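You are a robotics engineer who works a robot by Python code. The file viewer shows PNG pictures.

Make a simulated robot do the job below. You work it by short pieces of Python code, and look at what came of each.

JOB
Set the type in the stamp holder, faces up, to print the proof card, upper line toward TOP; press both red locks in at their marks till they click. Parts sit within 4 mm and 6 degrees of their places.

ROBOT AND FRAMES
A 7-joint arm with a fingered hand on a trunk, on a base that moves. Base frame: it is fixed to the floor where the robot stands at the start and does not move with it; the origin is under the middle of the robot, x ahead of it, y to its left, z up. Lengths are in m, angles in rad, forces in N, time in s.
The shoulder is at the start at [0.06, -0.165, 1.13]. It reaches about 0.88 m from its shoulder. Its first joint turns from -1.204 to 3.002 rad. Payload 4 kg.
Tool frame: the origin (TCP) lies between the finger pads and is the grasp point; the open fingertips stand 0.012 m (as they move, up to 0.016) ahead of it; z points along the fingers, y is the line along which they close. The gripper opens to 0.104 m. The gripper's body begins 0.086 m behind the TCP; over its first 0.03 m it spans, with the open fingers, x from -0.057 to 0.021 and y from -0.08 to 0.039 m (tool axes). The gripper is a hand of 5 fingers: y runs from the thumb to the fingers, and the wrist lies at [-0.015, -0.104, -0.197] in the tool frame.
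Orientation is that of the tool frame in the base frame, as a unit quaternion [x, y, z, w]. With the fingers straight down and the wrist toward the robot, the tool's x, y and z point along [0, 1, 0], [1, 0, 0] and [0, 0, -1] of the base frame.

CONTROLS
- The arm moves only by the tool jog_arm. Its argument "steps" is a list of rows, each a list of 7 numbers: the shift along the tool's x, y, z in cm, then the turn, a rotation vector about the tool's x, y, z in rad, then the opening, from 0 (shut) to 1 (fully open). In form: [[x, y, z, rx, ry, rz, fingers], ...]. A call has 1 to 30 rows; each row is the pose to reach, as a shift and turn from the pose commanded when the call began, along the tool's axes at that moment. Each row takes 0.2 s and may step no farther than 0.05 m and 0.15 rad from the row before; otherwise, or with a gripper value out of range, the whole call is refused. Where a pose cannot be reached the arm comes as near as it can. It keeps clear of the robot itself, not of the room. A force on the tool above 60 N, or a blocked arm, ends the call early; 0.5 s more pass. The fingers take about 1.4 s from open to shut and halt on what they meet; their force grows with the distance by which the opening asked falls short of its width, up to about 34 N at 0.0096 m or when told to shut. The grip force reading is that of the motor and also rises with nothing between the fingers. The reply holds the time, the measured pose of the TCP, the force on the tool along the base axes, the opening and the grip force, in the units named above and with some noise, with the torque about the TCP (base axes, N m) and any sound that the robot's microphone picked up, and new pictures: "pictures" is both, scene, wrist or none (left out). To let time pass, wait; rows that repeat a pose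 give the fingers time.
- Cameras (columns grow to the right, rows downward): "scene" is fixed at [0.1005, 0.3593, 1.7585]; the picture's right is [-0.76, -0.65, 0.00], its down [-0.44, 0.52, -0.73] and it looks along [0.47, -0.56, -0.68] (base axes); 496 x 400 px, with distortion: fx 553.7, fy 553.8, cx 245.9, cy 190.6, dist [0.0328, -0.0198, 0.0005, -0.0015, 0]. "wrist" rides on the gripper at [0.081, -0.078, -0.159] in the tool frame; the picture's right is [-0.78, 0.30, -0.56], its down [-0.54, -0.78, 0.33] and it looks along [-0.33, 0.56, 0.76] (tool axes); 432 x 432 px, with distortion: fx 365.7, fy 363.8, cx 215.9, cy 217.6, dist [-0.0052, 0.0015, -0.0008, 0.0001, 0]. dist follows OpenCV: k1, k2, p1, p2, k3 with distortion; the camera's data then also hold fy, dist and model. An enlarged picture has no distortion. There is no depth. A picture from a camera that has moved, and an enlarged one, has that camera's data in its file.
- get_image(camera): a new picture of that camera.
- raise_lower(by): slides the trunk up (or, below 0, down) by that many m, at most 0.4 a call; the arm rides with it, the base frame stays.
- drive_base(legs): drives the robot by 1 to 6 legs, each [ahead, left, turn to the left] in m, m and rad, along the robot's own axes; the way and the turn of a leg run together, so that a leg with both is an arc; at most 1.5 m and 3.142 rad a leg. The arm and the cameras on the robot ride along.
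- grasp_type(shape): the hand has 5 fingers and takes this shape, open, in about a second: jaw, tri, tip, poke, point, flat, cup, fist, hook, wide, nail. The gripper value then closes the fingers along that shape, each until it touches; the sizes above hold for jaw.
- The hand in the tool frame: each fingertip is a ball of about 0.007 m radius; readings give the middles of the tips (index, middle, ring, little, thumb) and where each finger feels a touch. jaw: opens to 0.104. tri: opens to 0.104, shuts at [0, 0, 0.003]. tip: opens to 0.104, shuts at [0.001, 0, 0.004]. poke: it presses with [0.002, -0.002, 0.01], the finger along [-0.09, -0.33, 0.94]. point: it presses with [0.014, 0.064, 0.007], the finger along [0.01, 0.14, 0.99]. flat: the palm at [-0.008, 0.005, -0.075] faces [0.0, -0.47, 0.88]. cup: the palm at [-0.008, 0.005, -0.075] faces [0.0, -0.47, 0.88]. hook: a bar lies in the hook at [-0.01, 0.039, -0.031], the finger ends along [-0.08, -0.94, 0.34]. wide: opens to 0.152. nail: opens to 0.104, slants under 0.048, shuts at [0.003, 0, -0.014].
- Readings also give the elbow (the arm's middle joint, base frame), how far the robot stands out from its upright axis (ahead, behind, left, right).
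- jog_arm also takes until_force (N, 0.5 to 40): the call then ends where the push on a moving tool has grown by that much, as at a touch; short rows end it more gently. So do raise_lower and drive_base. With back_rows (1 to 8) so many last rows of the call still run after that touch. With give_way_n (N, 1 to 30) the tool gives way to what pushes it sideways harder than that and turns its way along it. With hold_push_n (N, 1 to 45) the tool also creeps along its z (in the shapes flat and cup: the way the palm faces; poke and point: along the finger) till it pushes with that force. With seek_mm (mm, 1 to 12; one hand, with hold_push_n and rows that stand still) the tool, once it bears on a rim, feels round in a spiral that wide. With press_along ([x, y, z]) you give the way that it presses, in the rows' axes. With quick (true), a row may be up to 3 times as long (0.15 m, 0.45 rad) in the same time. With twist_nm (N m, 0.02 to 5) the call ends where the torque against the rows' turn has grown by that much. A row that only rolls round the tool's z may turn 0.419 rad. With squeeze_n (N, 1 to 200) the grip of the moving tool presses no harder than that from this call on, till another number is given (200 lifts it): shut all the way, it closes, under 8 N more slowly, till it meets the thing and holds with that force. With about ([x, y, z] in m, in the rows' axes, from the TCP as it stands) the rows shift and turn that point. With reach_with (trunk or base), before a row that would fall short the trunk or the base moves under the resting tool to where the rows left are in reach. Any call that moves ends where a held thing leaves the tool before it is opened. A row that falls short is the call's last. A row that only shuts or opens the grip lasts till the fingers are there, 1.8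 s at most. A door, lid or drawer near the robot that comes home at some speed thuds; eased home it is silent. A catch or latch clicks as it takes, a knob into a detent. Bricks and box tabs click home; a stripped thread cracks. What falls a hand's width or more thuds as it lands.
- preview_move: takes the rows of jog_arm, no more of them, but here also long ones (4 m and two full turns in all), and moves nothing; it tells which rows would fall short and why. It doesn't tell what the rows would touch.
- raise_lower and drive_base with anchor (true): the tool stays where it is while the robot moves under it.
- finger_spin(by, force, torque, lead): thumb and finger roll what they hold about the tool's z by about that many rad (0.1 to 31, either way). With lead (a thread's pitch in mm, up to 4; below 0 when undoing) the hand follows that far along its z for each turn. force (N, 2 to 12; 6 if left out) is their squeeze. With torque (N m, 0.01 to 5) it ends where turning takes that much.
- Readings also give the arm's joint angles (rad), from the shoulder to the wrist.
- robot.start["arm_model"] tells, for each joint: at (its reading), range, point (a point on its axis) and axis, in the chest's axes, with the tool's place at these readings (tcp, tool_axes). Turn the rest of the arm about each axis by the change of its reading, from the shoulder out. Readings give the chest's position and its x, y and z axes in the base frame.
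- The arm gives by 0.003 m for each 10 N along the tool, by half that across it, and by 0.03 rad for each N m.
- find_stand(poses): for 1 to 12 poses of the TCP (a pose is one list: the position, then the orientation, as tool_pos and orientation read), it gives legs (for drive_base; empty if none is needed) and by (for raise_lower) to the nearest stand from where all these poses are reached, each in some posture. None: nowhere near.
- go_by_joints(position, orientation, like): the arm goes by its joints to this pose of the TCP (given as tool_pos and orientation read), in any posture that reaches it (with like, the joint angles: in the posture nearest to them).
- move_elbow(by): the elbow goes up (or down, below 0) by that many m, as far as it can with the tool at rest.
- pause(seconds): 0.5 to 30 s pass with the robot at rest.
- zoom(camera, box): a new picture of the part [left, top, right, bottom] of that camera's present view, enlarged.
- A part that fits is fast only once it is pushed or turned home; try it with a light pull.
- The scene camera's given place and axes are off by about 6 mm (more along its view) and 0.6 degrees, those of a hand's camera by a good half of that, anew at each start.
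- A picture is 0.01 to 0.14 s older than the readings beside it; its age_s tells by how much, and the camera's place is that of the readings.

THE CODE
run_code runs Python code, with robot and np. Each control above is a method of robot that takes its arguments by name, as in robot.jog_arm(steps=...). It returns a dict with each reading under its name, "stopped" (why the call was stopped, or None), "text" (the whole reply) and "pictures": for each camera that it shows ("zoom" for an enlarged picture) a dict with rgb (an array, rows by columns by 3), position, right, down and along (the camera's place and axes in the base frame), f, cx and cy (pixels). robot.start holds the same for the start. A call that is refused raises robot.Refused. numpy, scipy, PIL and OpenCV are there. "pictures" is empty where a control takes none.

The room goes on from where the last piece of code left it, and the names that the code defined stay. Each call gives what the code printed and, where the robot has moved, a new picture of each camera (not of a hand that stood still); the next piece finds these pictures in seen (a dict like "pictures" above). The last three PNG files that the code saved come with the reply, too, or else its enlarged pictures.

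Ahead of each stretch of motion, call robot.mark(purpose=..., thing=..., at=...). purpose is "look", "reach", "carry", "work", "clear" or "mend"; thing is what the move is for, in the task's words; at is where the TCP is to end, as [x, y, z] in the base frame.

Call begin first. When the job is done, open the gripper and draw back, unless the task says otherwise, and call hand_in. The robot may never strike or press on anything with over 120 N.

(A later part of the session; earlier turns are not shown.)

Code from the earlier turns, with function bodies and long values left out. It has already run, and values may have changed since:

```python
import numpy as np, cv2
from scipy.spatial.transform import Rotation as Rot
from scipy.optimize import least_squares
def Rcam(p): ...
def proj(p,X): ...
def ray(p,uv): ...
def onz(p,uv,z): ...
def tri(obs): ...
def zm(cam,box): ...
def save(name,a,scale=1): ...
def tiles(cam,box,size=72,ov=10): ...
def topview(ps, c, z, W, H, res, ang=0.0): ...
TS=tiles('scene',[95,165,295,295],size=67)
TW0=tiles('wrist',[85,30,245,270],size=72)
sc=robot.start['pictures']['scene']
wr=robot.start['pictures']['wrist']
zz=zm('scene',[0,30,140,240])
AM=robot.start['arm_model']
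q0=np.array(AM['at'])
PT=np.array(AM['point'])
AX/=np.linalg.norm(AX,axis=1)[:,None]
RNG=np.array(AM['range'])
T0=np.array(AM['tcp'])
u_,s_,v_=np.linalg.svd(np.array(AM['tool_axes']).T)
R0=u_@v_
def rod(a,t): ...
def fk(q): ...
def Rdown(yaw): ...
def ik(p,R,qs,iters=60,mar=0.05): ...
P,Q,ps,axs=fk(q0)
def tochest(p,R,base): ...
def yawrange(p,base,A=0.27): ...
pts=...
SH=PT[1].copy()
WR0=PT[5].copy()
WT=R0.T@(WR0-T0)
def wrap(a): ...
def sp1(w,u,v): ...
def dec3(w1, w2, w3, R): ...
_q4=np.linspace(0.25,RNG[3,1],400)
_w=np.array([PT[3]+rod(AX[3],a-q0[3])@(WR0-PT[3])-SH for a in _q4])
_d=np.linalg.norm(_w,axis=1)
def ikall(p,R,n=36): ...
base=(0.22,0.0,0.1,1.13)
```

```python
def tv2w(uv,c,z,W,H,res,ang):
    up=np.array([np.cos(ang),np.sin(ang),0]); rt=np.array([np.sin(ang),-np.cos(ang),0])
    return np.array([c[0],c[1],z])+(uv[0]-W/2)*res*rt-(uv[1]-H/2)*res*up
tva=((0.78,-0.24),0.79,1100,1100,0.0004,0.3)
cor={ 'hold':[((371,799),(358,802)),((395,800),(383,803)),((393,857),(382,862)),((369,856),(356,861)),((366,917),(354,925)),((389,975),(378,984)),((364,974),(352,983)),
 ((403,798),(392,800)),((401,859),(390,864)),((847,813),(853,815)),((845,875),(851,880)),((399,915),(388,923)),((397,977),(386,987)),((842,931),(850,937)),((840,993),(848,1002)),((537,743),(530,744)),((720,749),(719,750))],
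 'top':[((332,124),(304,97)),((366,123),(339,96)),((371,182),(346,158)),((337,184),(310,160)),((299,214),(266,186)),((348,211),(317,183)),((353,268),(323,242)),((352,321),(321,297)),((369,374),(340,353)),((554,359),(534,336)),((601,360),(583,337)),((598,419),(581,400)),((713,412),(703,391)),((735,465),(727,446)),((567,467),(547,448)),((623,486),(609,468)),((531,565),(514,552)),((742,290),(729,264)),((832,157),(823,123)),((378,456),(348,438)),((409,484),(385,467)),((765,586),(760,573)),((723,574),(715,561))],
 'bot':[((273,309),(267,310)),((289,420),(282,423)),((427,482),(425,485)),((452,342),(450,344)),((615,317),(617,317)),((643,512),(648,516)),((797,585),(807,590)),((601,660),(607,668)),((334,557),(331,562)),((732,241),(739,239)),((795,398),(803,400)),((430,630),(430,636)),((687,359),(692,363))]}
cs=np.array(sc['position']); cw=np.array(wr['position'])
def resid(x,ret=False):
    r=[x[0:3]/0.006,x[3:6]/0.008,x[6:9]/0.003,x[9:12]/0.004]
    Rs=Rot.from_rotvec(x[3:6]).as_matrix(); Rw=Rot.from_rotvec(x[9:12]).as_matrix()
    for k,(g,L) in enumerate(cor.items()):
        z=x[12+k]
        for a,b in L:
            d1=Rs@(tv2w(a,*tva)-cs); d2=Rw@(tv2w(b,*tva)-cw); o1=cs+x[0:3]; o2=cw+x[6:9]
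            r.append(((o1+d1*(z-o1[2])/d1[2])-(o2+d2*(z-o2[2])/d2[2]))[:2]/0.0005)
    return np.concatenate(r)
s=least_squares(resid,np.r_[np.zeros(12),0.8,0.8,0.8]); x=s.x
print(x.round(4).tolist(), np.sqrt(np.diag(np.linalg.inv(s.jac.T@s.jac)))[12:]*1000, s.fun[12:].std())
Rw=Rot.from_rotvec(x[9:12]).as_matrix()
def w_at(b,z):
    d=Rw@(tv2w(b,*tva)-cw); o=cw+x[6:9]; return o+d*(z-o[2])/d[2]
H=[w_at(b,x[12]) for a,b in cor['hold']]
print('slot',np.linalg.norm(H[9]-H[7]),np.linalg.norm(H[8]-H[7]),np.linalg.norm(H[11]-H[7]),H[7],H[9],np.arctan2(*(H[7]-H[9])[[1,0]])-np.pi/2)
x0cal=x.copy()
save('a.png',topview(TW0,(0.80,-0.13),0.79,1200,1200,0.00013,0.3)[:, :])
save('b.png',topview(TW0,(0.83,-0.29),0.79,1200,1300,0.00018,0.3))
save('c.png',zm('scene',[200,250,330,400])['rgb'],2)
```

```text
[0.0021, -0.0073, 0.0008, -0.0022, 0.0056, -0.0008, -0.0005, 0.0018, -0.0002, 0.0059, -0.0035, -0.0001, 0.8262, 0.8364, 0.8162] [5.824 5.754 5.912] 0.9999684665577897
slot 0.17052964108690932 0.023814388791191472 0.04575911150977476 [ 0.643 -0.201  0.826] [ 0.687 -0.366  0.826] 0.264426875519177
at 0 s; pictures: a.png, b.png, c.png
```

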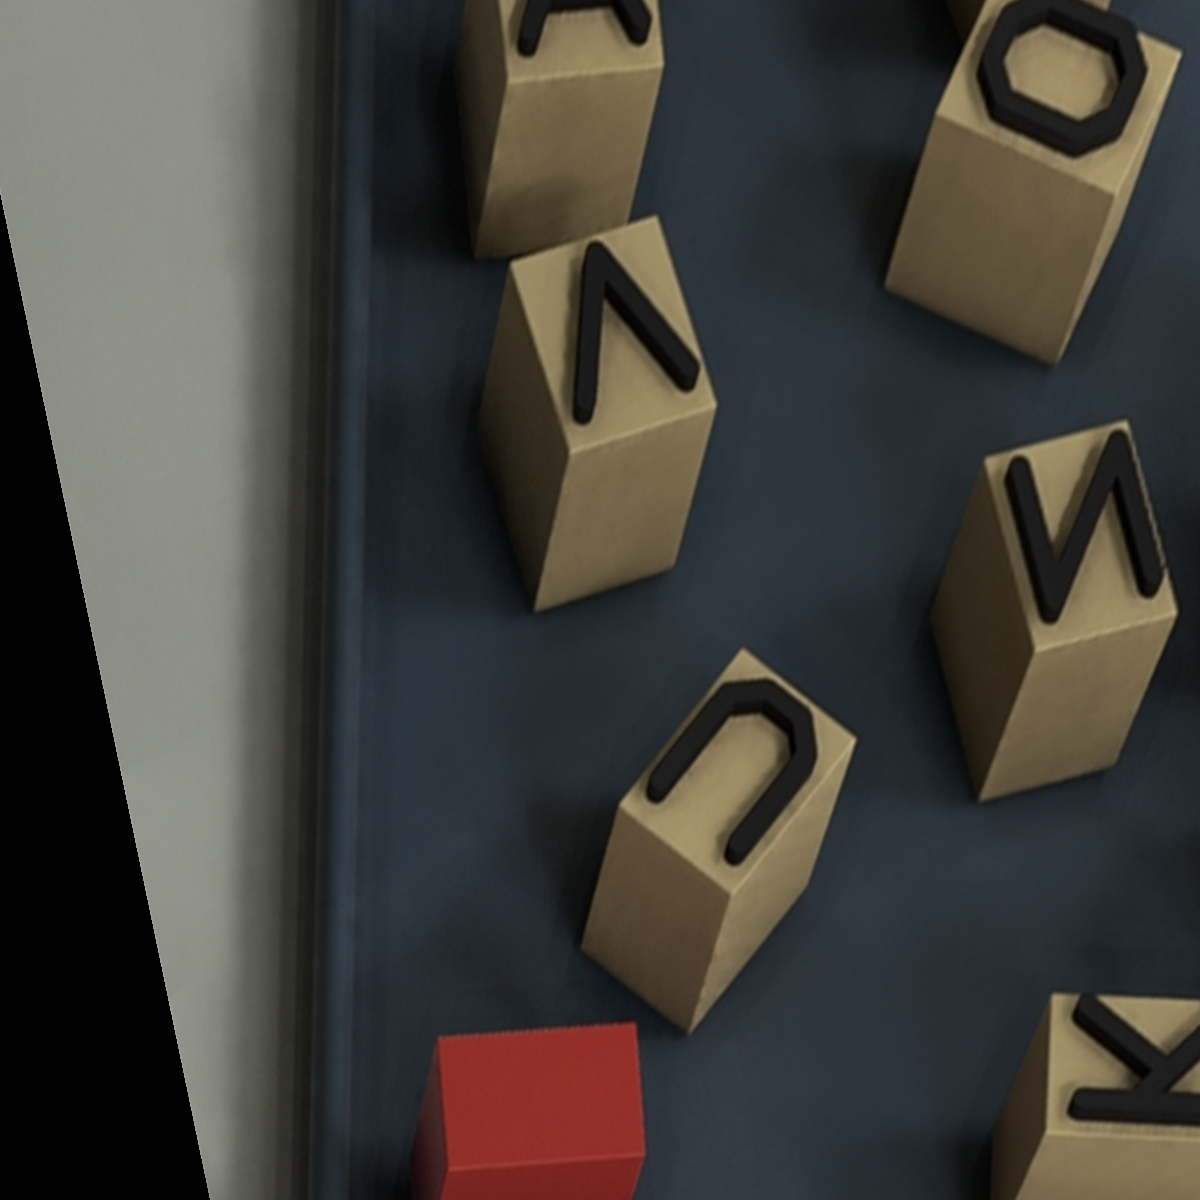

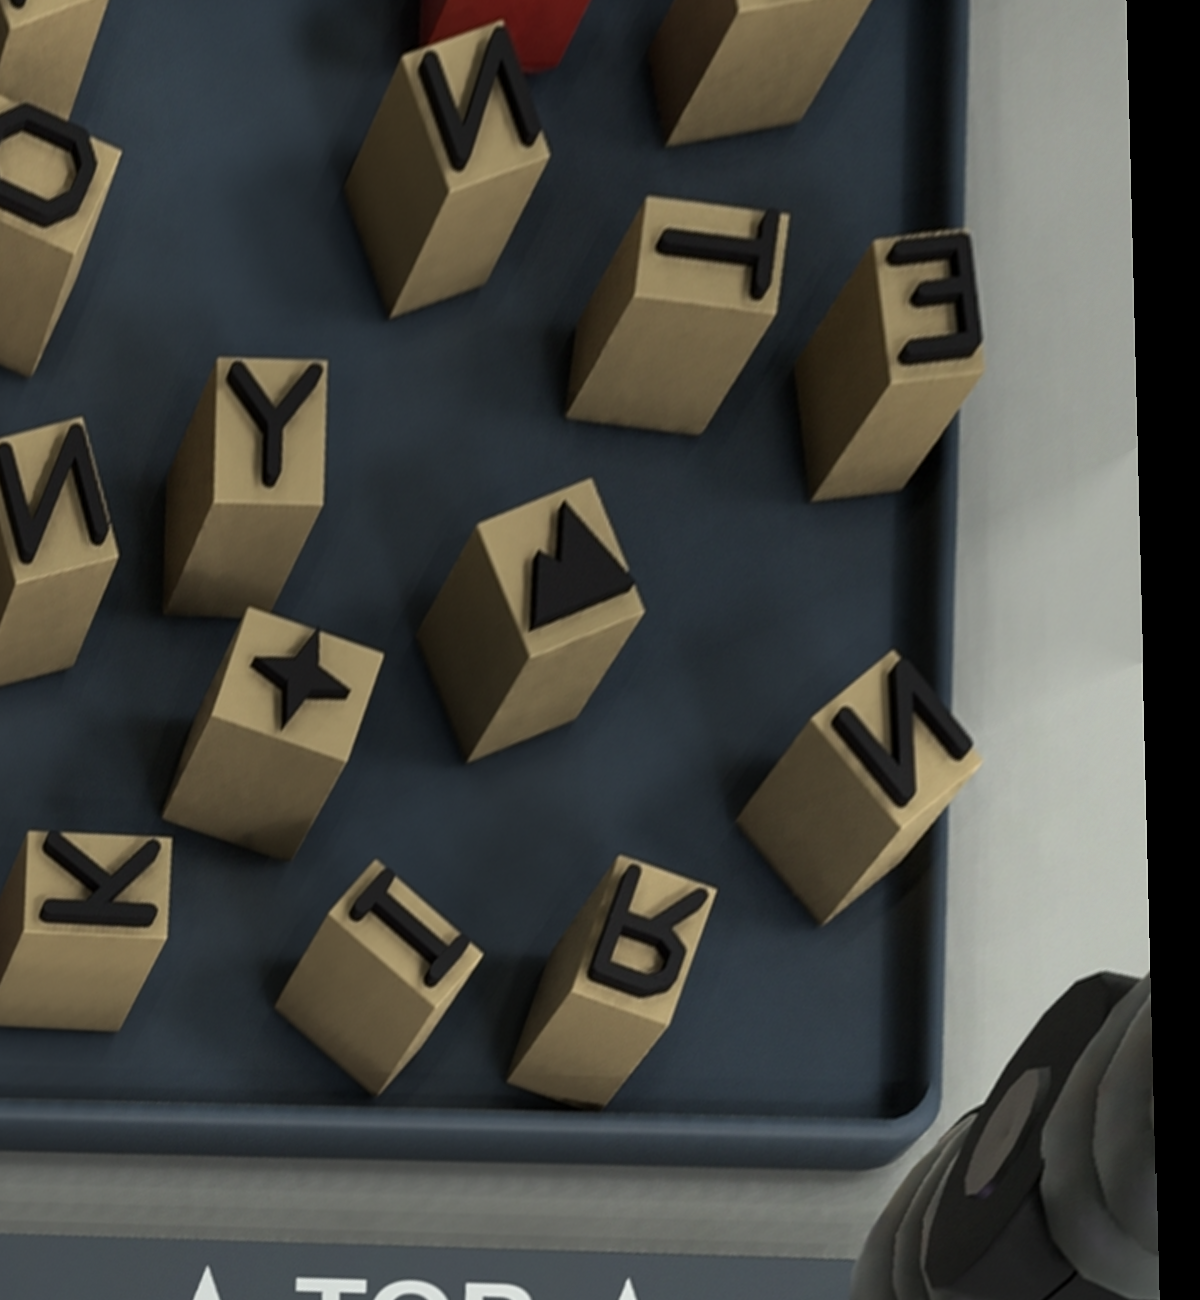

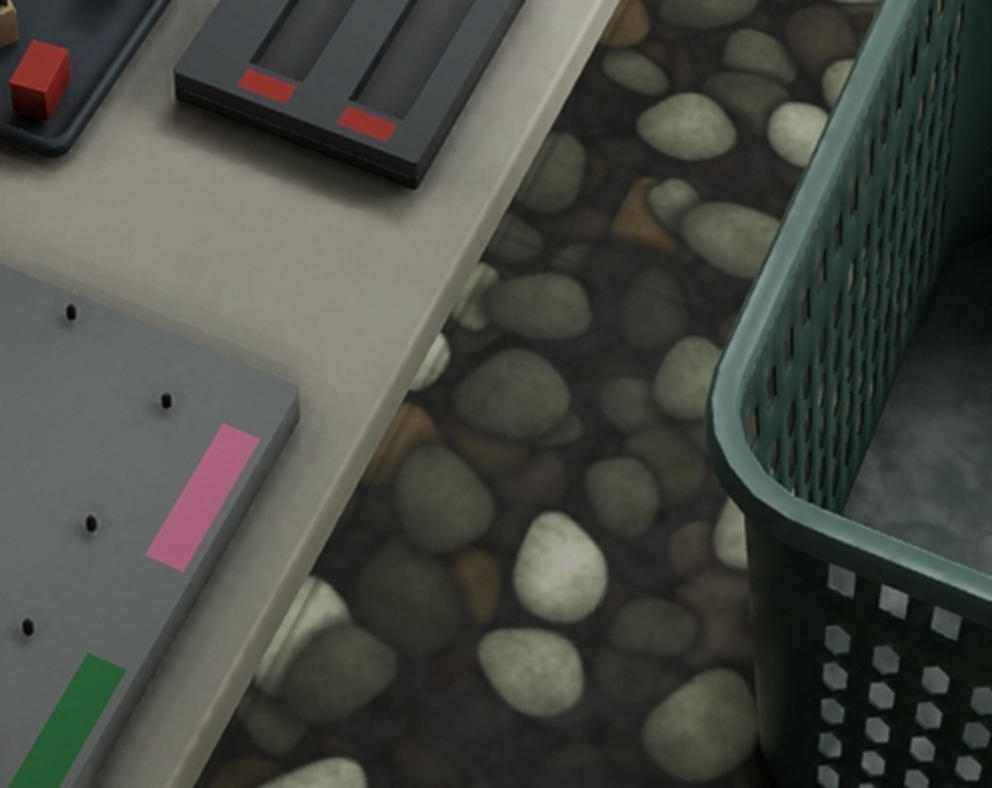

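```python
A=0.2644
U=np.array([np.cos(A),np.sin(A),0]); V=np.array([-np.sin(A),np.cos(A),0]); Z=np.array([0,0,1.])
def uv(p): return np.array([p@U,p@V,p[2]])
def xyz(u,v,z): return u*U+v*V+z*Z
rough={'mt':((689,429),22),'B':((795.5,151),98),'R':((727.5,597),162),'I':((617.5,599),49),'V':((306.5,334),197),'E':((853.5,312),6),'N1':((458.5,400),15),'N2':((839,507),39),'N3':((652.5,223),20),'st':((570.5,482),72),
'T':((757.5,290.5),-96),'H':((451,149),22),'A':((294.5,214),6),'K':((481,573),-92),'sp':((325,128),6),'Y':((557.5,368.5),-1),'O':((453,252),66),'U':((346.5,477),141),'L1':((683.5,126.5),88),'L2':((283.5,582),94)}
RP={k:(uv(w_at(c,0.838)),y+2) for k,(c,y) in rough.items()}
for k,(p,y) in RP.items(): print(k,p,y)
print('holder',uv(H[7]),uv(H[9]),uv(H[14]))
print('edge',uv(onz(wr,(0,232),0.81)),uv(onz(wr,(270,292),0.81)),uv(onz(sc,(200,400),0.81)))
def margin(p,yaw,b):
    u,v,h,zc=b; c=xyz(u,v,0)
    pc,Rc=tochest(xyz(*p),Rdown(A+np.radians(yaw)),(c[0],c[1],A+np.radians(h),zc))
    Qs=ikall(pc,Rc,36); d=np.linalg.norm(pc+Rc@WT-SH)
    if len(Qs): Qs=Qs[(Qs[:,5]<0)&(Qs[:,0]>-0.3)&(Qs[:,0]<2.3)&(Qs[:,1]>0.15)&(Qs[:,1]<1.7)&(Qs[:,2]<1.2)]
    if not len(Qs): return (round(d,2),None)
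    return (round(d,2),round(float(np.minimum(Qs-RNG[:,0],RNG[:,1]-Qs).min(1).max()),2))
tests={'B98':(RP['B'][0],100),'R164':(RP['R'][0],164),'U143':(RP['U'][0],143),'V199':(RP['V'][0],199),'V19':(RP['V'][0],19),'T-94':(RP['T'][0],-94),'T86':(RP['T'][0],86),'K-90':(RP['K'][0],-90),'L1':(RP['L1'][0],90),'E':(RP['E'][0],8),
'h0R':((0.51,-0.52,0.84),0),'h0L':((0.51,-0.37,0.84),0),'h180R':((0.51,-0.52,0.84),180),'h180':((0.555,-0.45,0.84),180)}
for b in [(0.2,-0.17,0,1.13),(0.2,-0.17,20,1.13),(0.2,-0.17,35,1.13),(0.2,-0.17,20,1.03),(0.2,-0.17,20,1.2),(0.26,-0.17,0,1.13)]:
    print(b,{k:tuple(None if a is None else float(a) for a in margin(*t,b)) for k,t in tests.items()})
def pose(p,yaw): return list(xyz(*p))+list(Rot.from_matrix(Rdown(A+np.radians(yaw))).as_quat())
print(robot.find_stand(poses=[[float(a) for a in pose(*tests[k])] for k in ['B98','R164','U143','V19','T86','L1','E','h0R','h0L','h180R','h180']])['text'])
```

```text
mt [ 0.699 -0.461  0.838] 24
B [ 0.801 -0.496  0.838] 100
R [ 0.638 -0.477  0.838] 164
I [ 0.636 -0.438  0.838] 51
V [ 0.729 -0.322  0.838] 199
E [ 0.743 -0.519  0.838] 8
N1 [ 0.706 -0.378  0.838] 17
N2 [ 0.672 -0.516  0.838] 41
N3 [ 0.773 -0.446  0.838] 22
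st [ 0.678 -0.419  0.838] 74
T [ 0.75  -0.484  0.838] -94
H [ 0.798 -0.372  0.838] 24
A [ 0.772 -0.316  0.838] 8
K [ 0.644 -0.388  0.838] -90
sp [ 0.804 -0.326  0.838] 8
Y [ 0.719 -0.413  0.838] 1
O [ 0.76  -0.374  0.838] 68
U [ 0.677 -0.338  0.838] 143
L1 [ 0.808 -0.456  0.838] 90
L2 [ 0.638 -0.317  0.838] 96
holder [ 0.568 -0.362  0.826] [ 0.568 -0.533  0.826] [ 0.499 -0.533  0.826]
edge [ 0.438 -0.236  0.81 ] [ 0.458 -0.649  0.81 ] [ 0.465 -0.071  0.81 ]
(0.2, -0.17, 0, 1.13) {'B98': (0.64, 0.43), 'R164': (0.52, 0.31), 'U143': (0.52, 0.55), 'V199': (0.58, 0.18), 'V19': (0.39, 0.51), 'T-94': (0.5, 0.34), 'T86': (0.57, 0.67), 'K-90': (0.39, 0.18), 'L1': (0.62, 0.6), 'E': (0.45, 0.75), 'h0R': (0.27, 0.08), 'h0L': (0.18, None), 'h180R': (0.41, 0.17), 'h180': (0.43, 0.33)}
(0.2, -0.17, 20, 1.13) {'B98': (0.61, 0.5), 'R164': (0.48, 0.15), 'U143': (0.48, 0.48), 'V199': (0.52, 0.27), 'V19': (0.35, 0.35), 'T-94': (0.45, 0.29), 'T86': (0.54, 0.7), 'K-90': (0.33, 0.15), 'L1': (0.58, 0.64), 'E': (0.42, 0.62), 'h0R': (0.27, None), 'h0L': (0.16, None), 'h180R': (0.38, None), 'h180': (0.39, 0.33)}
(0.2, -0.17, 35, 1.13) {'B98': (0.6, 0.41), 'R164': (0.47, None), 'U143': (0.46, 0.55), 'V199': (0.49, 0.2), 'V19': (0.33, 0.28), 'T-94': (0.43, 0.12), 'T86': (0.53, 0.09), 'K-90': (0.3, None), 'L1': (0.57, 0.39), 'E': (0.42, None), 'h0R': (0.29, None), 'h0L': (0.16, None), 'h180R': (0.37, None), 'h180': (0.37, None)}
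(0.2, -0.17, 20, 1.03) {'B98': (0.6, 0.4), 'R164': (0.47, 0.02), 'U143': (0.47, 0.37), 'V199': (0.51, 0.17), 'V19': (0.33, 0.3), 'T-94': (0.44, 0.08), 'T86': (0.53, 0.58), 'K-90': (0.32, None), 'L1': (0.58, 0.53), 'E': (0.41, 0.39), 'h0R': (0.25, None), 'h0L': (0.13, None), 'h180R': (0.37, None), 'h180': (0.37, None)}
(0.2, -0.17, 20, 1.2) {'B98': (0.62, 0.55), 'R164': (0.5, 0.36), 'U143': (0.5, 0.65), 'V199': (0.54, 0.26), 'V19': (0.37, 0.44), 'T-94': (0.47, 0.38), 'T86': (0.56, 0.75), 'K-90': (0.36, 0.13), 'L1': (0.6, 0.69), 'E': (0.45, 0.68), 'h0R': (0.3, None), 'h0L': (0.21, None), 'h180R': (0.4, None), 'h180': (0.41, 0.42)}
(0.26, -0.17, 0, 1.13) {'B98': (0.59, 0.52), 'R164': (0.46, 0.36), 'U143': (0.47, 0.57), 'V199': (0.52, 0.32), 'V19': (0.33, 0.31), 'T-94': (0.44, 0.34), 'T86': (0.52, 0.69), 'K-90': (0.33, 0.06), 'L1': (0.56, 0.67), 'E': (0.4, 0.55), 'h0R': (0.24, None), 'h0L': (0.14, None), 'h180R': (0.36, 0.19), 'h180': (0.37, 0.3)}
legs: [[0.45, 0.075, 0.0]]
by: 0.1
at 0 s; pictures: scene, wrist
```

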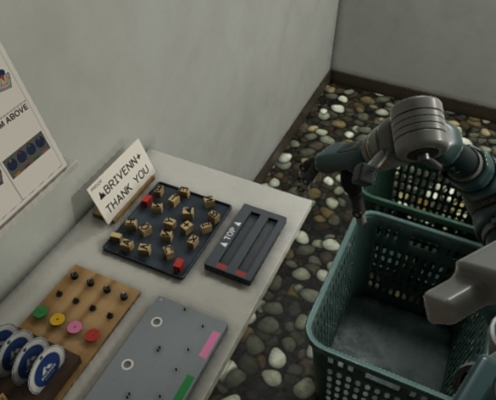

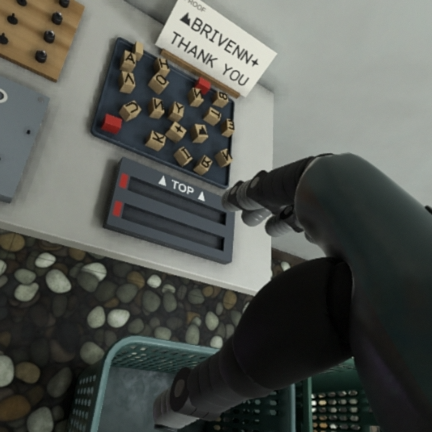

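```python
def Rt(yaw,tilt=0):
    # yaw deg rel. TOP; tilt deg about tool y (positive: wrist leans to tool +x side)
    return Rdown(A+np.radians(yaw))@rod(np.array([0,1.,0]),-np.radians(tilt))
print(Rt(100,15)@WT@U, Rt(100,0)@WT@U)
def sols(p,yaw,tilt,b,n=24):
    u,v,h,zc=b; c=xyz(u,v,0)
    pc,Rc=tochest(xyz(*p),Rt(yaw,tilt),(c[0],c[1],A+np.radians(h),zc))
    Qs=ikall(pc,Rc,n)
    if len(Qs): Qs=Qs[(Qs[:,5]<0)&(Qs[:,0]>-0.6)&(Qs[:,0]<2.3)&(Qs[:,1]>0.15)&(Qs[:,1]<1.7)&(Qs[:,2]<1.2)]
    return Qs
def mg(p,yaw,tilt,b):
    Qs=sols(p,yaw,tilt,b)
    if not len(Qs): return -1
    return round(float(np.minimum(Qs-RNG[:,0],RNG[:,1]-Qs).min(1).max()),2)
T2={'B':(RP['B'][0],100,0),'Bt':(RP['B'][0],100,15),'R':(RP['R'][0],164,0),'U':(RP['U'][0],143,0),'V199':(RP['V'][0],199,0),'T':(RP['T'][0],-94,0),'K':(RP['K'][0],-90,0),'L1':(RP['L1'][0],90,0),
'loR':((0.51,-0.52,0.84),0,0),'loL':((0.51,-0.37,0.84),0,0),'loLup':((0.51,-0.37,0.88),0,0),'upL':((0.555,-0.37,0.84),0,0),'h180':((0.555,-0.45,0.84),180,0),'lo180':((0.51,-0.52,0.84),180,0)}
import time; t=time.time()
for b in [(0.2,-0.1,0,1.2),(0.15,-0.15,0,1.2),(0.15,-0.15,0,1.28),(0.18,-0.15,0,1.28),(0.2,-0.1,0,1.28),(0.2,-0.05,-15,1.25),(0.18,-0.12,-15,1.25),(0.18,-0.17,-15,1.25),(0.18,-0.17,-15,1.18),(0.14,-0.17,0,1.22),(0.2,-0.17,-30,1.2)]:
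    print(b,{k:mg(*t_,b) for k,t_ in T2.items()})
print(time.time()-t)
```

```text
-0.01785119926996575 0.0329164625320294
(0.2, -0.1, 0, 1.2) {'B': -1, 'Bt': 0.46, 'R': 0.28, 'U': 0.49, 'V199': 0.08, 'T': 0.44, 'K': 0.28, 'L1': -1, 'loR': 0.37, 'loL': 0.03, 'loLup': -1, 'upL': 0.13, 'h180': 0.33, 'lo180': 0.2}
(0.15, -0.15, 0, 1.2) {'B': -1, 'Bt': -1, 'R': 0.31, 'U': 0.47, 'V199': -1, 'T': 0.41, 'K': 0.3, 'L1': -1, 'loR': 0.33, 'loL': 0.08, 'loLup': 0.0, 'upL': 0.2, 'h180': 0.33, 'lo180': 0.29}
(0.15, -0.15, 0, 1.28) {'B': -1, 'Bt': -1, 'R': 0.27, 'U': 0.55, 'V199': -1, 'T': 0.56, 'K': 0.32, 'L1': -1, 'loR': 0.49, 'loL': 0.27, 'loLup': 0.17, 'upL': 0.37, 'h180': 0.35, 'lo180': 0.25}
(0.18, -0.15, 0, 1.28) {'B': -1, 'Bt': -1, 'R': 0.33, 'U': 0.56, 'V199': -1, 'T': 0.5, 'K': 0.24, 'L1': -1, 'loR': 0.44, 'loL': 0.21, 'loLup': 0.1, 'upL': 0.3, 'h180': 0.4, 'lo180': 0.28}
(0.2, -0.1, 0, 1.28) {'B': -1, 'Bt': -1, 'R': 0.26, 'U': 0.55, 'V199': -1, 'T': 0.52, 'K': 0.29, 'L1': -1, 'loR': 0.53, 'loL': 0.23, 'loLup': 0.12, 'upL': 0.31, 'h180': 0.31, 'lo180': 0.16}
(0.2, -0.05, -15, 1.25) {'B': -1, 'Bt': -1, 'R': 0.06, 'U': 0.44, 'V199': -1, 'T': 0.55, 'K': 0.44, 'L1': -1, 'loR': 0.65, 'loL': 0.29, 'loLup': 0.21, 'upL': 0.39, 'h180': 0.16, 'lo180': 0.01}
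(0.18, -0.12, -15, 1.25) {'B': -1, 'Bt': -1, 'R': 0.2, 'U': 0.47, 'V199': -1, 'T': 0.51, 'K': 0.38, 'L1': -1, 'loR': 0.5, 'loL': 0.24, 'loLup': 0.15, 'upL': 0.35, 'h180': 0.31, 'lo180': 0.19}
(0.18, -0.17, -15, 1.25) {'B': -1, 'Bt': -1, 'R': 0.31, 'U': 0.53, 'V199': -1, 'T': 0.5, 'K': 0.29, 'L1': -1, 'loR': 0.39, 'loL': 0.2, 'loLup': 0.11, 'upL': 0.32, 'h180': 0.37, 'lo180': 0.33}
(0.18, -0.17, -15, 1.18) {'B': -1, 'Bt': -1, 'R': 0.34, 'U': 0.43, 'V199': -1, 'T': 0.41, 'K': 0.28, 'L1': -1, 'loR': 0.26, 'loL': 0.05, 'loLup': -1, 'upL': 0.18, 'h180': 0.35, 'lo180': 0.32}
(0.14, -0.17, 0, 1.22) {'B': -1, 'Bt': -1, 'R': 0.32, 'U': 0.5, 'V199': -1, 'T': 0.46, 'K': 0.29, 'L1': -1, 'loR': 0.34, 'loL': 0.13, 'loLup': 0.05, 'upL': 0.25, 'h180': 0.35, 'lo180': 0.32}
(0.2, -0.17, -30, 1.2) {'B': -1, 'Bt': -1, 'R': 0.17, 'U': -1, 'V199': -1, 'T': -1, 'K': 0.04, 'L1': -1, 'loR': 0.36, 'loL': 0.16, 'loLup': 0.09, 'upL': 0.29, 'h180': 0.32, 'lo180': 0.31}
3.897841453552246
at 0 s; pictures: none, as the robot has not moved
```

```python
T3={'Bt':(RP['B'][0],100,15),'loLup':((0.51,-0.37,0.875),0,0),'R':(RP['R'][0],164,0),'U':(RP['U'][0],143,0),'T':(RP['T'][0],-94,0),'K':(RP['K'][0],-90,0),'L1':(RP['L1'][0],-90,0),'O':(RP['O'][0],68,0),
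'h180':((0.555,-0.45,0.86),180,0)}
res=[]
t=time.time()
for u in (0.15,0.175,0.2):
  for v in (-0.22,-0.17,-0.12,-0.07):
    for h in (-10,5,20):
      for zc in (1.18,1.24,1.30):
        b=(u,v,h,zc); m={}
        for k,t_ in T3.items():
            m[k]=mg(*t_,b)
            if m[k]<0: break
        res.append((min(m.values()),b,m))
res.sort(key=lambda r:-r[0])
for r in res[:12]: print(r)
print(time.time()-t)
```

```text
(0.15, (0.2, -0.22, -10, 1.3), {'Bt': 0.41, 'loLup': 0.15, 'R': 0.43, 'U': 0.58, 'T': 0.5, 'K': 0.18, 'L1': 0.48, 'O': 0.94, 'h180': 0.48})
(0.12, (0.175, -0.22, 5, 1.3), {'Bt': 0.57, 'loLup': 0.12, 'R': 0.43, 'U': 0.63, 'T': 0.45, 'K': 0.19, 'L1': 0.59, 'O': 1.06, 'h180': 0.5})
(0.1, (0.15, -0.22, 20, 1.3), {'Bt': 0.59, 'loLup': 0.1, 'R': 0.43, 'U': 0.65, 'T': 0.46, 'K': 0.22, 'L1': 0.62, 'O': 1.06, 'h180': 0.5})
(0.09, (0.2, -0.17, 5, 1.3), {'Bt': 0.58, 'loLup': 0.09, 'R': 0.41, 'U': 0.64, 'T': 0.47, 'K': 0.22, 'L1': 0.57, 'O': 1.02, 'h180': 0.48})
(0.07, (0.2, -0.22, 5, 1.3), {'Bt': 0.78, 'loLup': 0.07, 'R': 0.48, 'U': 0.69, 'T': 0.42, 'K': 0.16, 'L1': 0.55, 'O': 1.1, 'h180': 0.54})
(0.06, (0.175, -0.22, -10, 1.24), {'Bt': 0.42, 'loLup': 0.06, 'R': 0.43, 'U': 0.52, 'T': 0.46, 'K': 0.19, 'L1': 0.36, 'O': 0.94, 'h180': 0.43})
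(0.06, (0.175, -0.22, 20, 1.3), {'Bt': 0.79, 'loLup': 0.06, 'R': 0.47, 'U': 0.71, 'T': 0.45, 'K': 0.16, 'L1': 0.54, 'O': 1.08, 'h180': 0.54})
(0.06, (0.2, -0.17, 20, 1.3), {'Bt': 0.75, 'loLup': 0.06, 'R': 0.42, 'U': 0.7, 'T': 0.49, 'K': 0.21, 'L1': 0.53, 'O': 1.04, 'h180': 0.48})
(0.02, (0.15, -0.22, 5, 1.24), {'Bt': 0.58, 'loLup': 0.02, 'R': 0.44, 'U': 0.56, 'T': 0.44, 'K': 0.16, 'L1': 0.54, 'O': 1.0, 'h180': 0.44})
(0.02, (0.2, -0.22, 20, 1.3), {'Bt': 0.81, 'loLup': 0.02, 'R': 0.51, 'U': 0.76, 'T': 0.39, 'K': 0.09, 'L1': 0.47, 'O': 1.04, 'h180': 0.57})
(0.02, (0.2, -0.17, -10, 1.24), {'Bt': 0.47, 'loLup': 0.02, 'R': 0.38, 'U': 0.54, 'T': 0.42, 'K': 0.19, 'L1': 0.52, 'O': 0.97, 'h180': 0.41})
(0.0, (0.2, -0.22, -10, 1.24), {'Bt': 0.7, 'loLup': 0.0, 'R': 0.44, 'U': 0.59, 'T': 0.41, 'K': 0.15, 'L1': 0.51, 'O': 1.02, 'h180': 0.47})
4.2718024253845215
at 0 s; pictures: none, as the robot has not moved
```

```python
def brief(r):
    R=Rot.from_quat(r['orientation']).as_matrix(); y=R[:,1]
    print('t',r['time'],'stop',r['stopped'],'uvz',(uv(np.array(r['tool_pos']))*1000).round(1),'yaw',round(np.degrees(wrap(np.arctan2(y[1],y[0])-A)),2),'zaxis',(uv(R[:,2])*1000).round(0),'F',uv(np.array(r['wrist_force'])).round(1),'gap',r['finger_gap'],'gf',r['gripper_force'],'q',r['joint angles'])
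VIEWS=[dict(name='start',tiles=TW0,full=wr,r={k:v for k,v in robot.start.items() if k!='pictures'})]
robot.mark(purpose='reach',thing='type in the tray',at=[float(a) for a in xyz(0.625,-0.358,1.12)])
r=robot.drive_base(legs=[[0.205,-0.139,0.35]])
print(r['text']); brief(r)
```

```text
time: 2.2
tool_pos: [0.6954, -0.1817, 1.1194]
orientation: [0.57, 0.822, -0.001, -0.002]
wrist_force: [0.0, 0.8, -0.9]
ft_torque: [-0.01, 0.0, 0.02]
finger_gap: 0.1036
gripper_force: 0.0
shape: jaw
fingertips: [[0.0058, 0.058, 0.0032], [-0.0108, 0.059, 0.0044], [-0.028, 0.0593, 0.0002], [-0.0425, 0.0568, -0.0191], [-0.0011, -0.0592, 0.002]]
joint angles: [1.269, 1.107, -0.456, 2.241, -1.742, 1.969, -2.264]
elbow: [0.5897, -0.4588, 1.0999]
trunk travel left (down, up): [-0.625, 0.285]
robot x, y, heading: [0.2206, -0.1014, 0.356]
stands out: [0.492, 0.24, 0.24, 0.549]
chest position: [0.2281, -0.1051, 1.1301]
chest axes: [[0.9368, 0.3498, -0.0021], [-0.3498, 0.9368, 0.0035], [0.0032, -0.0025, 1.0]]
t 2.2 stop None uvz [ 623.8 -357.1 1119.4] yaw 5.37 zaxis [   -4.     2. -1000.] F [ 0.2  0.8 -0.9] gap 0.1036 gf 0.0 q [1.269, 1.107, -0.456, 2.241, -1.742, 1.969, -2.264]
at 2 s; pictures: scene, wrist
```

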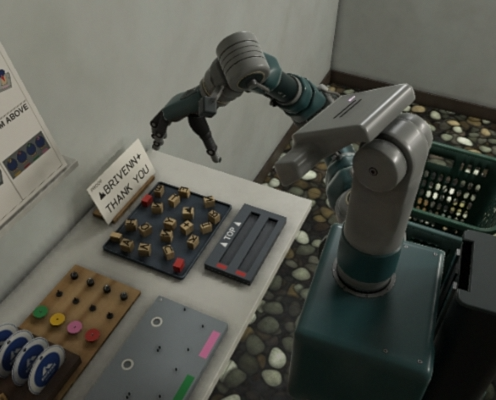

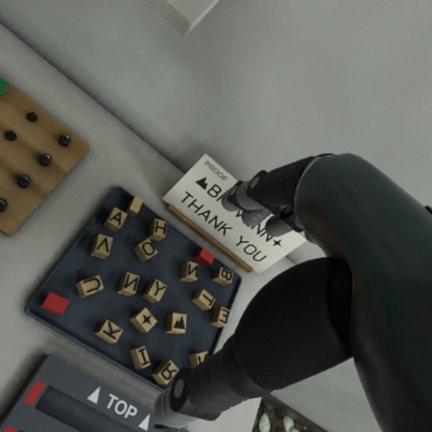

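```python
TW1=tiles('wrist',[0,180,245,432],size=72)
print(len(TW1)); print(np.array([p['position'] for p in TW1]).std(0),np.array([p['along'] for p in TW1]).std(0))
g=robot.get_image(camera='wrist'); print(g.keys(), g['text'])
VIEWS.append(dict(name='stand',tiles=TW1,full=g['pictures']['wrist'],r={k:v for k,v in r.items() if k!='pictures'}))
tvb=(xyz(0.66,-0.43,0)[:2],0.836,1300,1400,0.00027,A)
save('a.png',topview(TW1,*tvb))
save('b.png',topview(TW0,*tvb))
```

```text
16
[0. 0. 0.] [0. 0. 0.]
dict_keys(['stopped', 'text', 'taken', 'pictures']) taken
at 2 s; pictures: a.png, b.png
```

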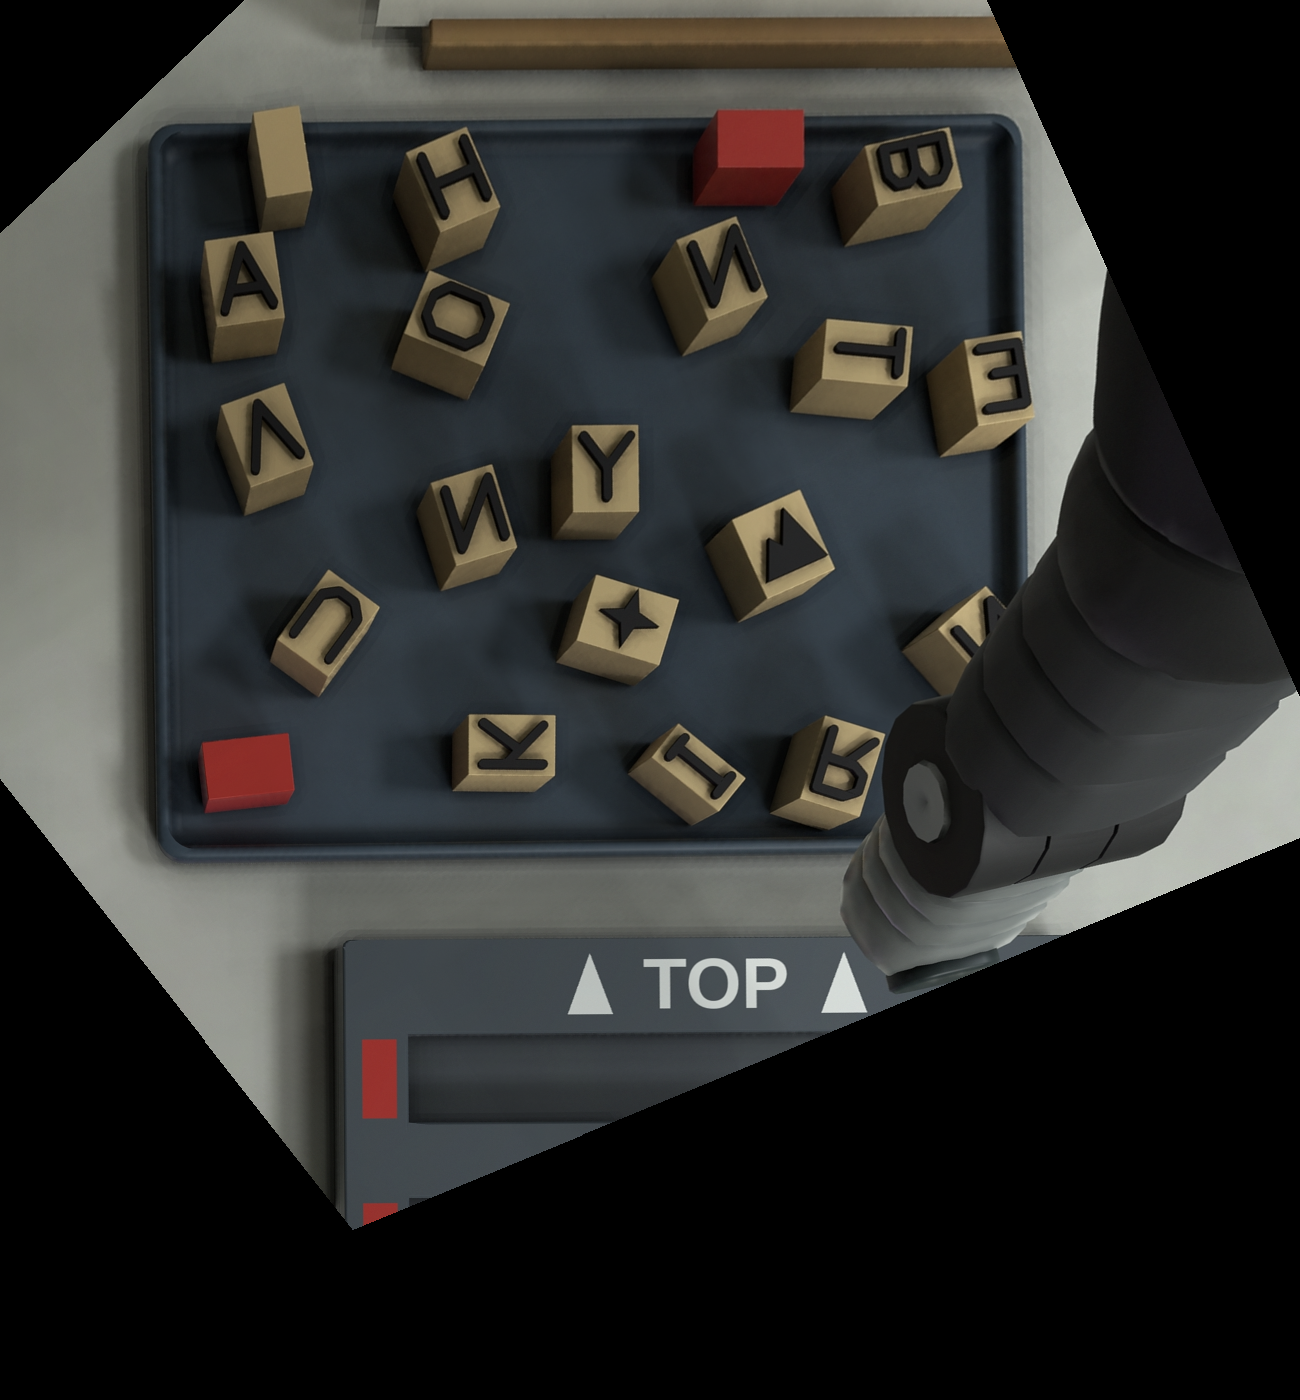

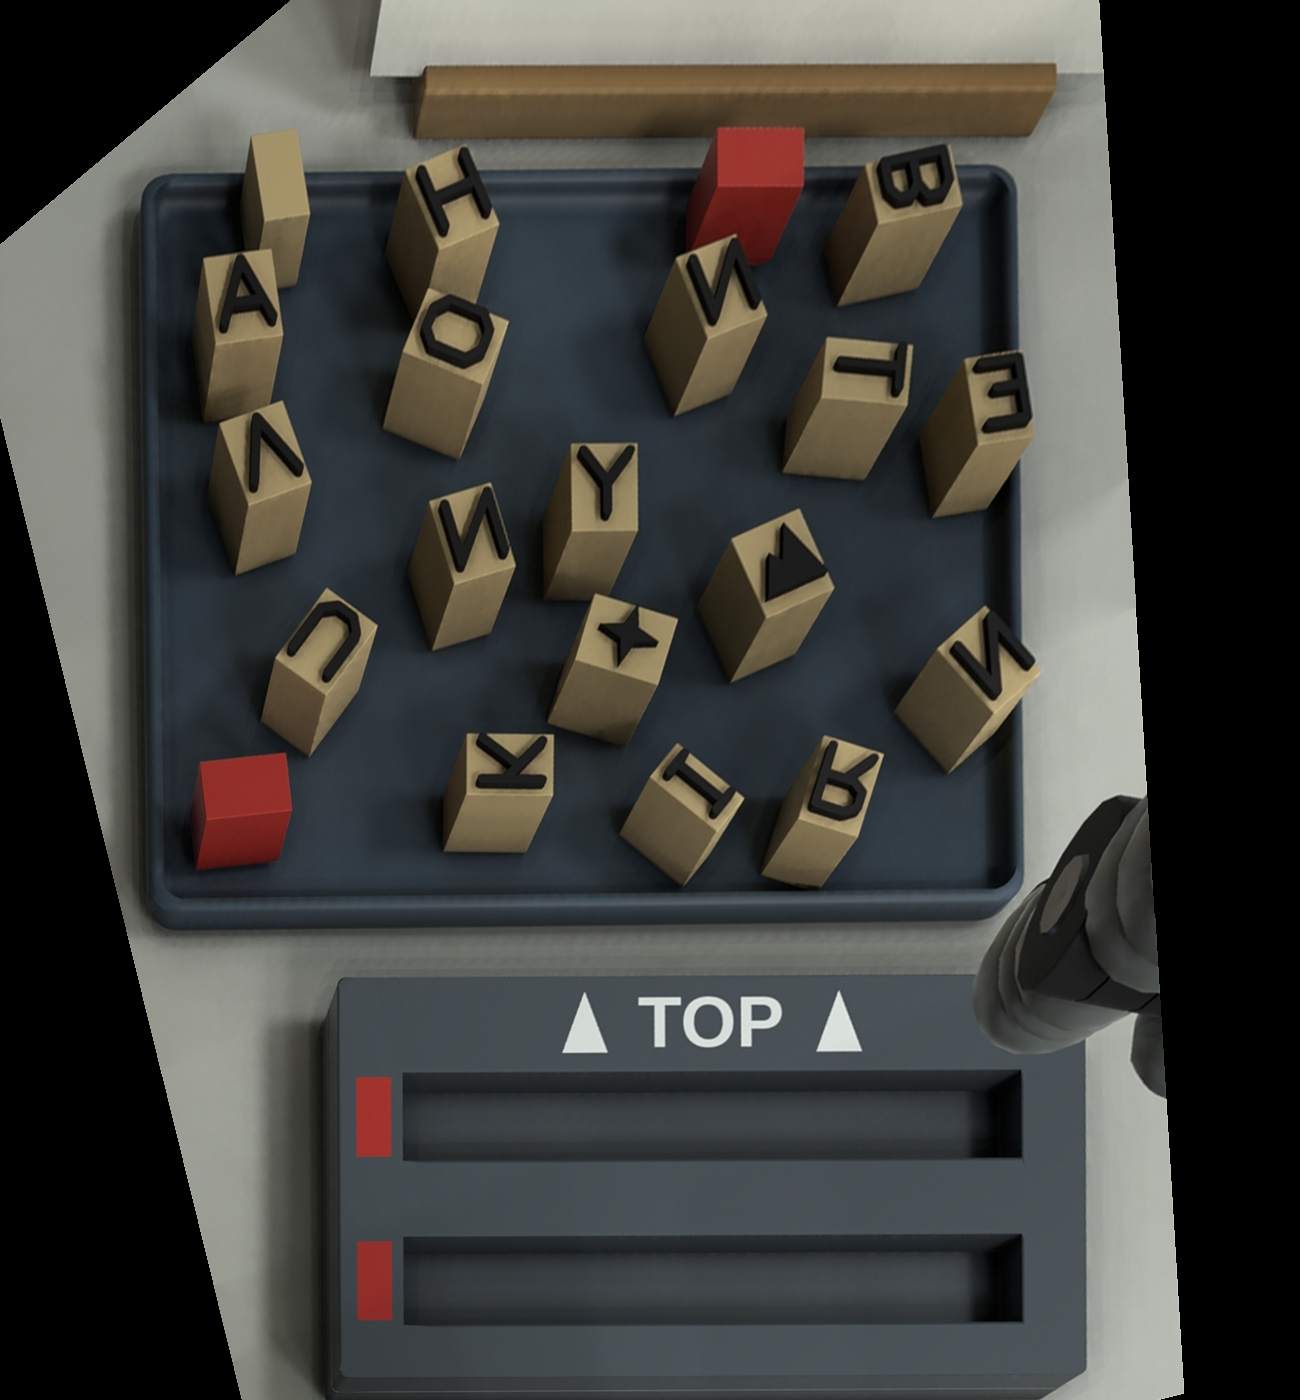

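```python
from scipy.ndimage import map_coordinates, gaussian_filter1d
M_uv=np.array([U,V,Z])   # base -> table frame
def stitch(ts,cam='wrist'):
    if cam=='wrist': f=365.7*6; W=H_=2592; cx=215.9*6; cy=217.6*6
    else: f=553.7*6; W=2976;H_=2400; cx=245.9*6; cy=190.6*6
    acc=np.zeros((H_,W,3),np.float32); ws=np.zeros((H_,W),np.float32)
    for p in ts:
        s=f/p['f']; h,w=p['rgb'].shape[:2]
        M=np.array([[s,0,cx-s*p['cx']],[0,s,cy-s*p['cy']]])
        xx,yy=np.meshgrid(np.arange(w),np.arange(h)); wt=np.clip(np.minimum(np.minimum(xx,w-1-xx),np.minimum(yy,h-1-yy))-1,0,25).astype(np.float32)*(p['f']/f)**4
        wt=cv2.warpAffine(wt,M,(W,H_)); im=cv2.warpAffine(p['rgb'],M,(W,H_),flags=cv2.INTER_CUBIC,borderMode=cv2.BORDER_REPLICATE)
        acc+=im*wt[...,None]; ws+=wt
    p=ts[0]; u_,s_,v_=np.linalg.svd(Rcam(p)); Rn=u_@v_
    return dict(img=np.clip(acc/np.maximum(ws,1e-6)[...,None],0,255).astype(np.uint8),ok=ws>1e-3,f=f,cx=cx,cy=cy,p=M_uv@np.array(p['position']),R=Rn@M_uv.T,cam=cam,d=np.zeros(6))
HE=np.zeros(6); SE=np.zeros(6)
def campose(v,he=None,d=None):
    if he is None: he=HE if v['cam']=='wrist' else SE
    if d is None: d=v['d']
    R=Rot.from_rotvec(he[3:]).as_matrix().T@v['R']; p=v['p']+v['R'].T@he[:3]
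    if v['cam']=='wrist':
        Rd=Rot.from_rotvec(d[3:]).as_matrix(); c=v['tcp']
        p=c+Rd@(p-c)+d[:3]; R=R@Rd.T
    return p,R
def pj(v,X,pose=None):
    p,R=pose or campose(v); c=(np.atleast_2d(X)-p)@R.T
    return np.stack([v['f']*c[:,0]/c[:,2]+v['cx'],v['f']*c[:,1]/c[:,2]+v['cy']],1)
def bp(v,px,z):
    p,R=campose(v); d=R.T@np.array([(px[0]-v['cx'])/v['f'],(px[1]-v['cy'])/v['f'],1]); return p+d*(z-p[2])/d[2]
def top(v,c,z,W,H_,res):
    a,b=np.meshgrid(np.arange(W)-W/2,np.arange(H_)-H_/2)
    X=np.stack([c[0]-b*res,c[1]-a*res,np.full(a.shape,z)],-1).reshape(-1,3)
    q=pj(v,X).reshape(H_,W,2).astype(np.float32); return cv2.remap(v['img'],q[...,0],q[...,1],cv2.INTER_CUBIC)
def mkview(ts,r,name):
    v=stitch(ts); v['name']=name; v['tcp']=uv(np.array(r['tool_pos'])); v['r']={k:x for k,x in r.items() if k!='pictures'}
    # tool axes from the camera's 4-digit axes
    v['Rt']=v['R'].T@RCT if 'RCT' in globals() else None
    return v
vS=stitch(TS,'scene'); vS['name']='scene'
v0=mkview(TW0,robot.start,'start'); v1=mkview(TW1,r,'stand')
for v in (v0,v1):
    Rt_=M_uv@Rot.from_quat(v['r']['orientation']).as_matrix(); print(v['R']@Rt_, Rt_.T@(v['p']-v['tcp'])*1000)
# clicked top corners in the stand view (top view px at z=.836): long axis first->second corner is along glyph up
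clk={'sp':[(262,199),(254,113),(299,106),(311,190)],'H':[(437,229),(406,151),(467,127),(500,205)],'L1':[(803,168),(717,168),(718,110),(804,110)],'B':[(962,183),(878,203),(864,148),(949,127)],
'A':[(212,325),(205,240),(273,232),(283,316)],'O':[(482,368),(403,333),(429,270),(510,303)],'N3':[(708,322),(677,243),(737,217),(767,297)],'T':[(827,319),(913,325),(908,382),(823,378)],'E':[(975,425),(964,340),(1022,331),(1033,417)],
'V':[(285,383),(313,464),(250,489),(222,407)],'N1':[(455,565),(431,481),(493,464),(517,547)],'Y':[(572,511),(572,425),(638,425),(638,511)],'mt':[(768,601),(733,522),(800,490),(835,568)],'st':[(659,666),(576,641),(595,574),(679,599)],
'U':[(330,569),(379,607),(327,676),(277,638)],'L2':[(294,791),(208,799),(202,742),(288,733)],'K':[(468,714),(555,715),(555,777),(468,776)],'I':[(712,811),(645,758),(679,723),(745,778)],'R':[(886,735),(860,819),(800,800),(826,716)]}
clk['U']=[(379,607),(327,676),(277,638),(330,569)]
def tvb2(px,v,z):
    X=uv(tv2w(px,*tvb)); p=v['p']; return p+(X-p)*(z-p[2])/(X[2]-p[2])
PC={}
for k,c in clk.items():
    X=np.array([tvb2(a,v1,0.826) for a in c]); up=(X[1]-X[0]+X[2]-X[3])/2; wd=(X[3]-X[0]+X[2]-X[1])/2
    PC[k]=np.array([*X.mean(0)[:2],np.arctan2(up[1],up[0]),np.linalg.norm(wd)])
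    print(k,(X.mean(0)*1000).round(1),round(np.degrees(PC[k][2]),1),RP[k][1],round(np.linalg.norm(up)*1000,1),round(PC[k][3]*1000,1))
X=np.array([tvb2(a,v0,0.826) for a in [(989,605),(1041,672),(989,712),(938,645)]]); print(X.mean(0))
PC['N2']=np.array([X.mean(0)[0]+0.0,X.mean(0)[1],np.radians(39),0.0178])
```

```text
[[-0.776  0.296 -0.557]
 [-0.535 -0.777  0.332]
 [-0.334  0.556  0.761]] [  81.922  -79.222 -156.772]
[[-0.776  0.297 -0.556]
 [-0.535 -0.776  0.333]
 [-0.333  0.556  0.761]] [  81.899  -77.299 -159.123]
sp [ 814.  -331.6  826. ] 6.7 8 23.6 13.2
H [ 806.8 -378.8  826. ] 22.3 24 23.3 18.4
L1 [ 817.6 -463.8  826. ] 90.0 90 23.7 16.0
B [ 810.4 -506.   826. ] 103.6 100 24.0 15.8
A [ 779.2 -321.   826. ] 5.7 8 23.4 19.3
O [ 768.  -379.8  826. ] 67.0 68 24.0 19.2
N3 [ 781.5 -453.3  826. ] 21.0 22 23.5 17.9
T [ 759.1 -493.4  826. ] -93.3 -94 23.6 16.1
E [ 751.5 -529.5  826. ] 7.3 8 23.8 16.2
V [ 735.7 -327.7  826. ] -161.0 199 23.8 18.7
N1 [ 714.  -384.7  826. ] 16.0 17 24.0 17.8
Y [ 726.8 -420.9  826. ] 0.0 1 23.7 18.2
mt [ 705.4 -470.3  826. ] 24.0 24 23.7 20.6
st [ 684.8 -427.   826. ] 73.3 74 24.1 19.3
U [ 684.1 -344.5  826. ] 142.7 143 23.9 17.2
L2 [ 644.4 -322.3  826. ] 95.6 96 23.9 16.0
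K [ 650.2 -395.1  826. ] -90.7 -90 24.0 17.1
I [ 644.1 -445.8  826. ] 50.9 51 23.7 13.2
R [ 644.1 -486.6  826. ] 162.8 164 24.3 17.4
[ 0.68  -0.528  0.826]
at 2 s; pictures: none, as the robot has not moved
```

```python
print(r['pictures'].keys(), g['pictures']['wrist']['position']*1000, TW1[0]['position']*1000, seen['wrist']['position']*1000 if 'wrist' in seen else None)
for i in range(4):
    p=robot.get_image(camera='wrist')['pictures']['wrist']; print(p['position']*1000,p['along']*1000,p['age_s'])
def fkw(r):
    P,Q,ps,axs=fk(np.array(r['joint angles'])); C=np.array(r['chest axes']).T
    return np.array(r['chest position'])+C@P, C@Q
for rr in (robot.start,r):
    P,Q=fkw(rr); print((P-rr['tool_pos'])*1000, Rot.from_matrix(Q@Rot.from_quat(rr['orientation']).as_matrix().T).as_rotvec()*1000)
print(robot.preview_move(steps=[[0,0,0,0,0,0,1]]))
```

```text
dict_keys(['scene']) [ 595.  -132.2 1279. ] [ 595.  -132.2 1279. ] [ 595.  -132.2 1279. ]
[ 595.  -132.2 1279. ] [ 634.5 -116.3 -764.2] 0.054
[ 595.  -132.2 1279. ] [ 634.5 -116.3 -764.2] 0.054
[ 595.  -132.2 1279. ] [ 634.5 -116.3 -764.2] 0.054
[ 595.  -132.2 1279. ] [ 634.5 -116.3 -764.2] 0.054
[-3.176  4.375 -0.735] [-4.777 -1.621  0.668]
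[-1.287  3.888  1.701] [-2.646 -2.75  -1.002]
{'stopped': None, 'text': 'every row is in reach\nfingertips at the last pose, as now bent (base frame): [[0.746, -0.154, 1.118], [0.753, -0.17, 1.117], [0.759, -0.185, 1.121], [0.762, -0.2, 1.14], [0.639, -0.201, 1.119]]', 'every row is in reach': '', 'fingertips at the last pose, as now bent (base frame)': [[0.746, -0.154, 1.118], [0.753, -0.17, 1.117], [0.759, -0.185, 1.121], [0.762, -0.2, 1.14], [0.639, -0.201, 1.119]], 'pictures': {}}
at 2 s; pictures: scene, wrist
```

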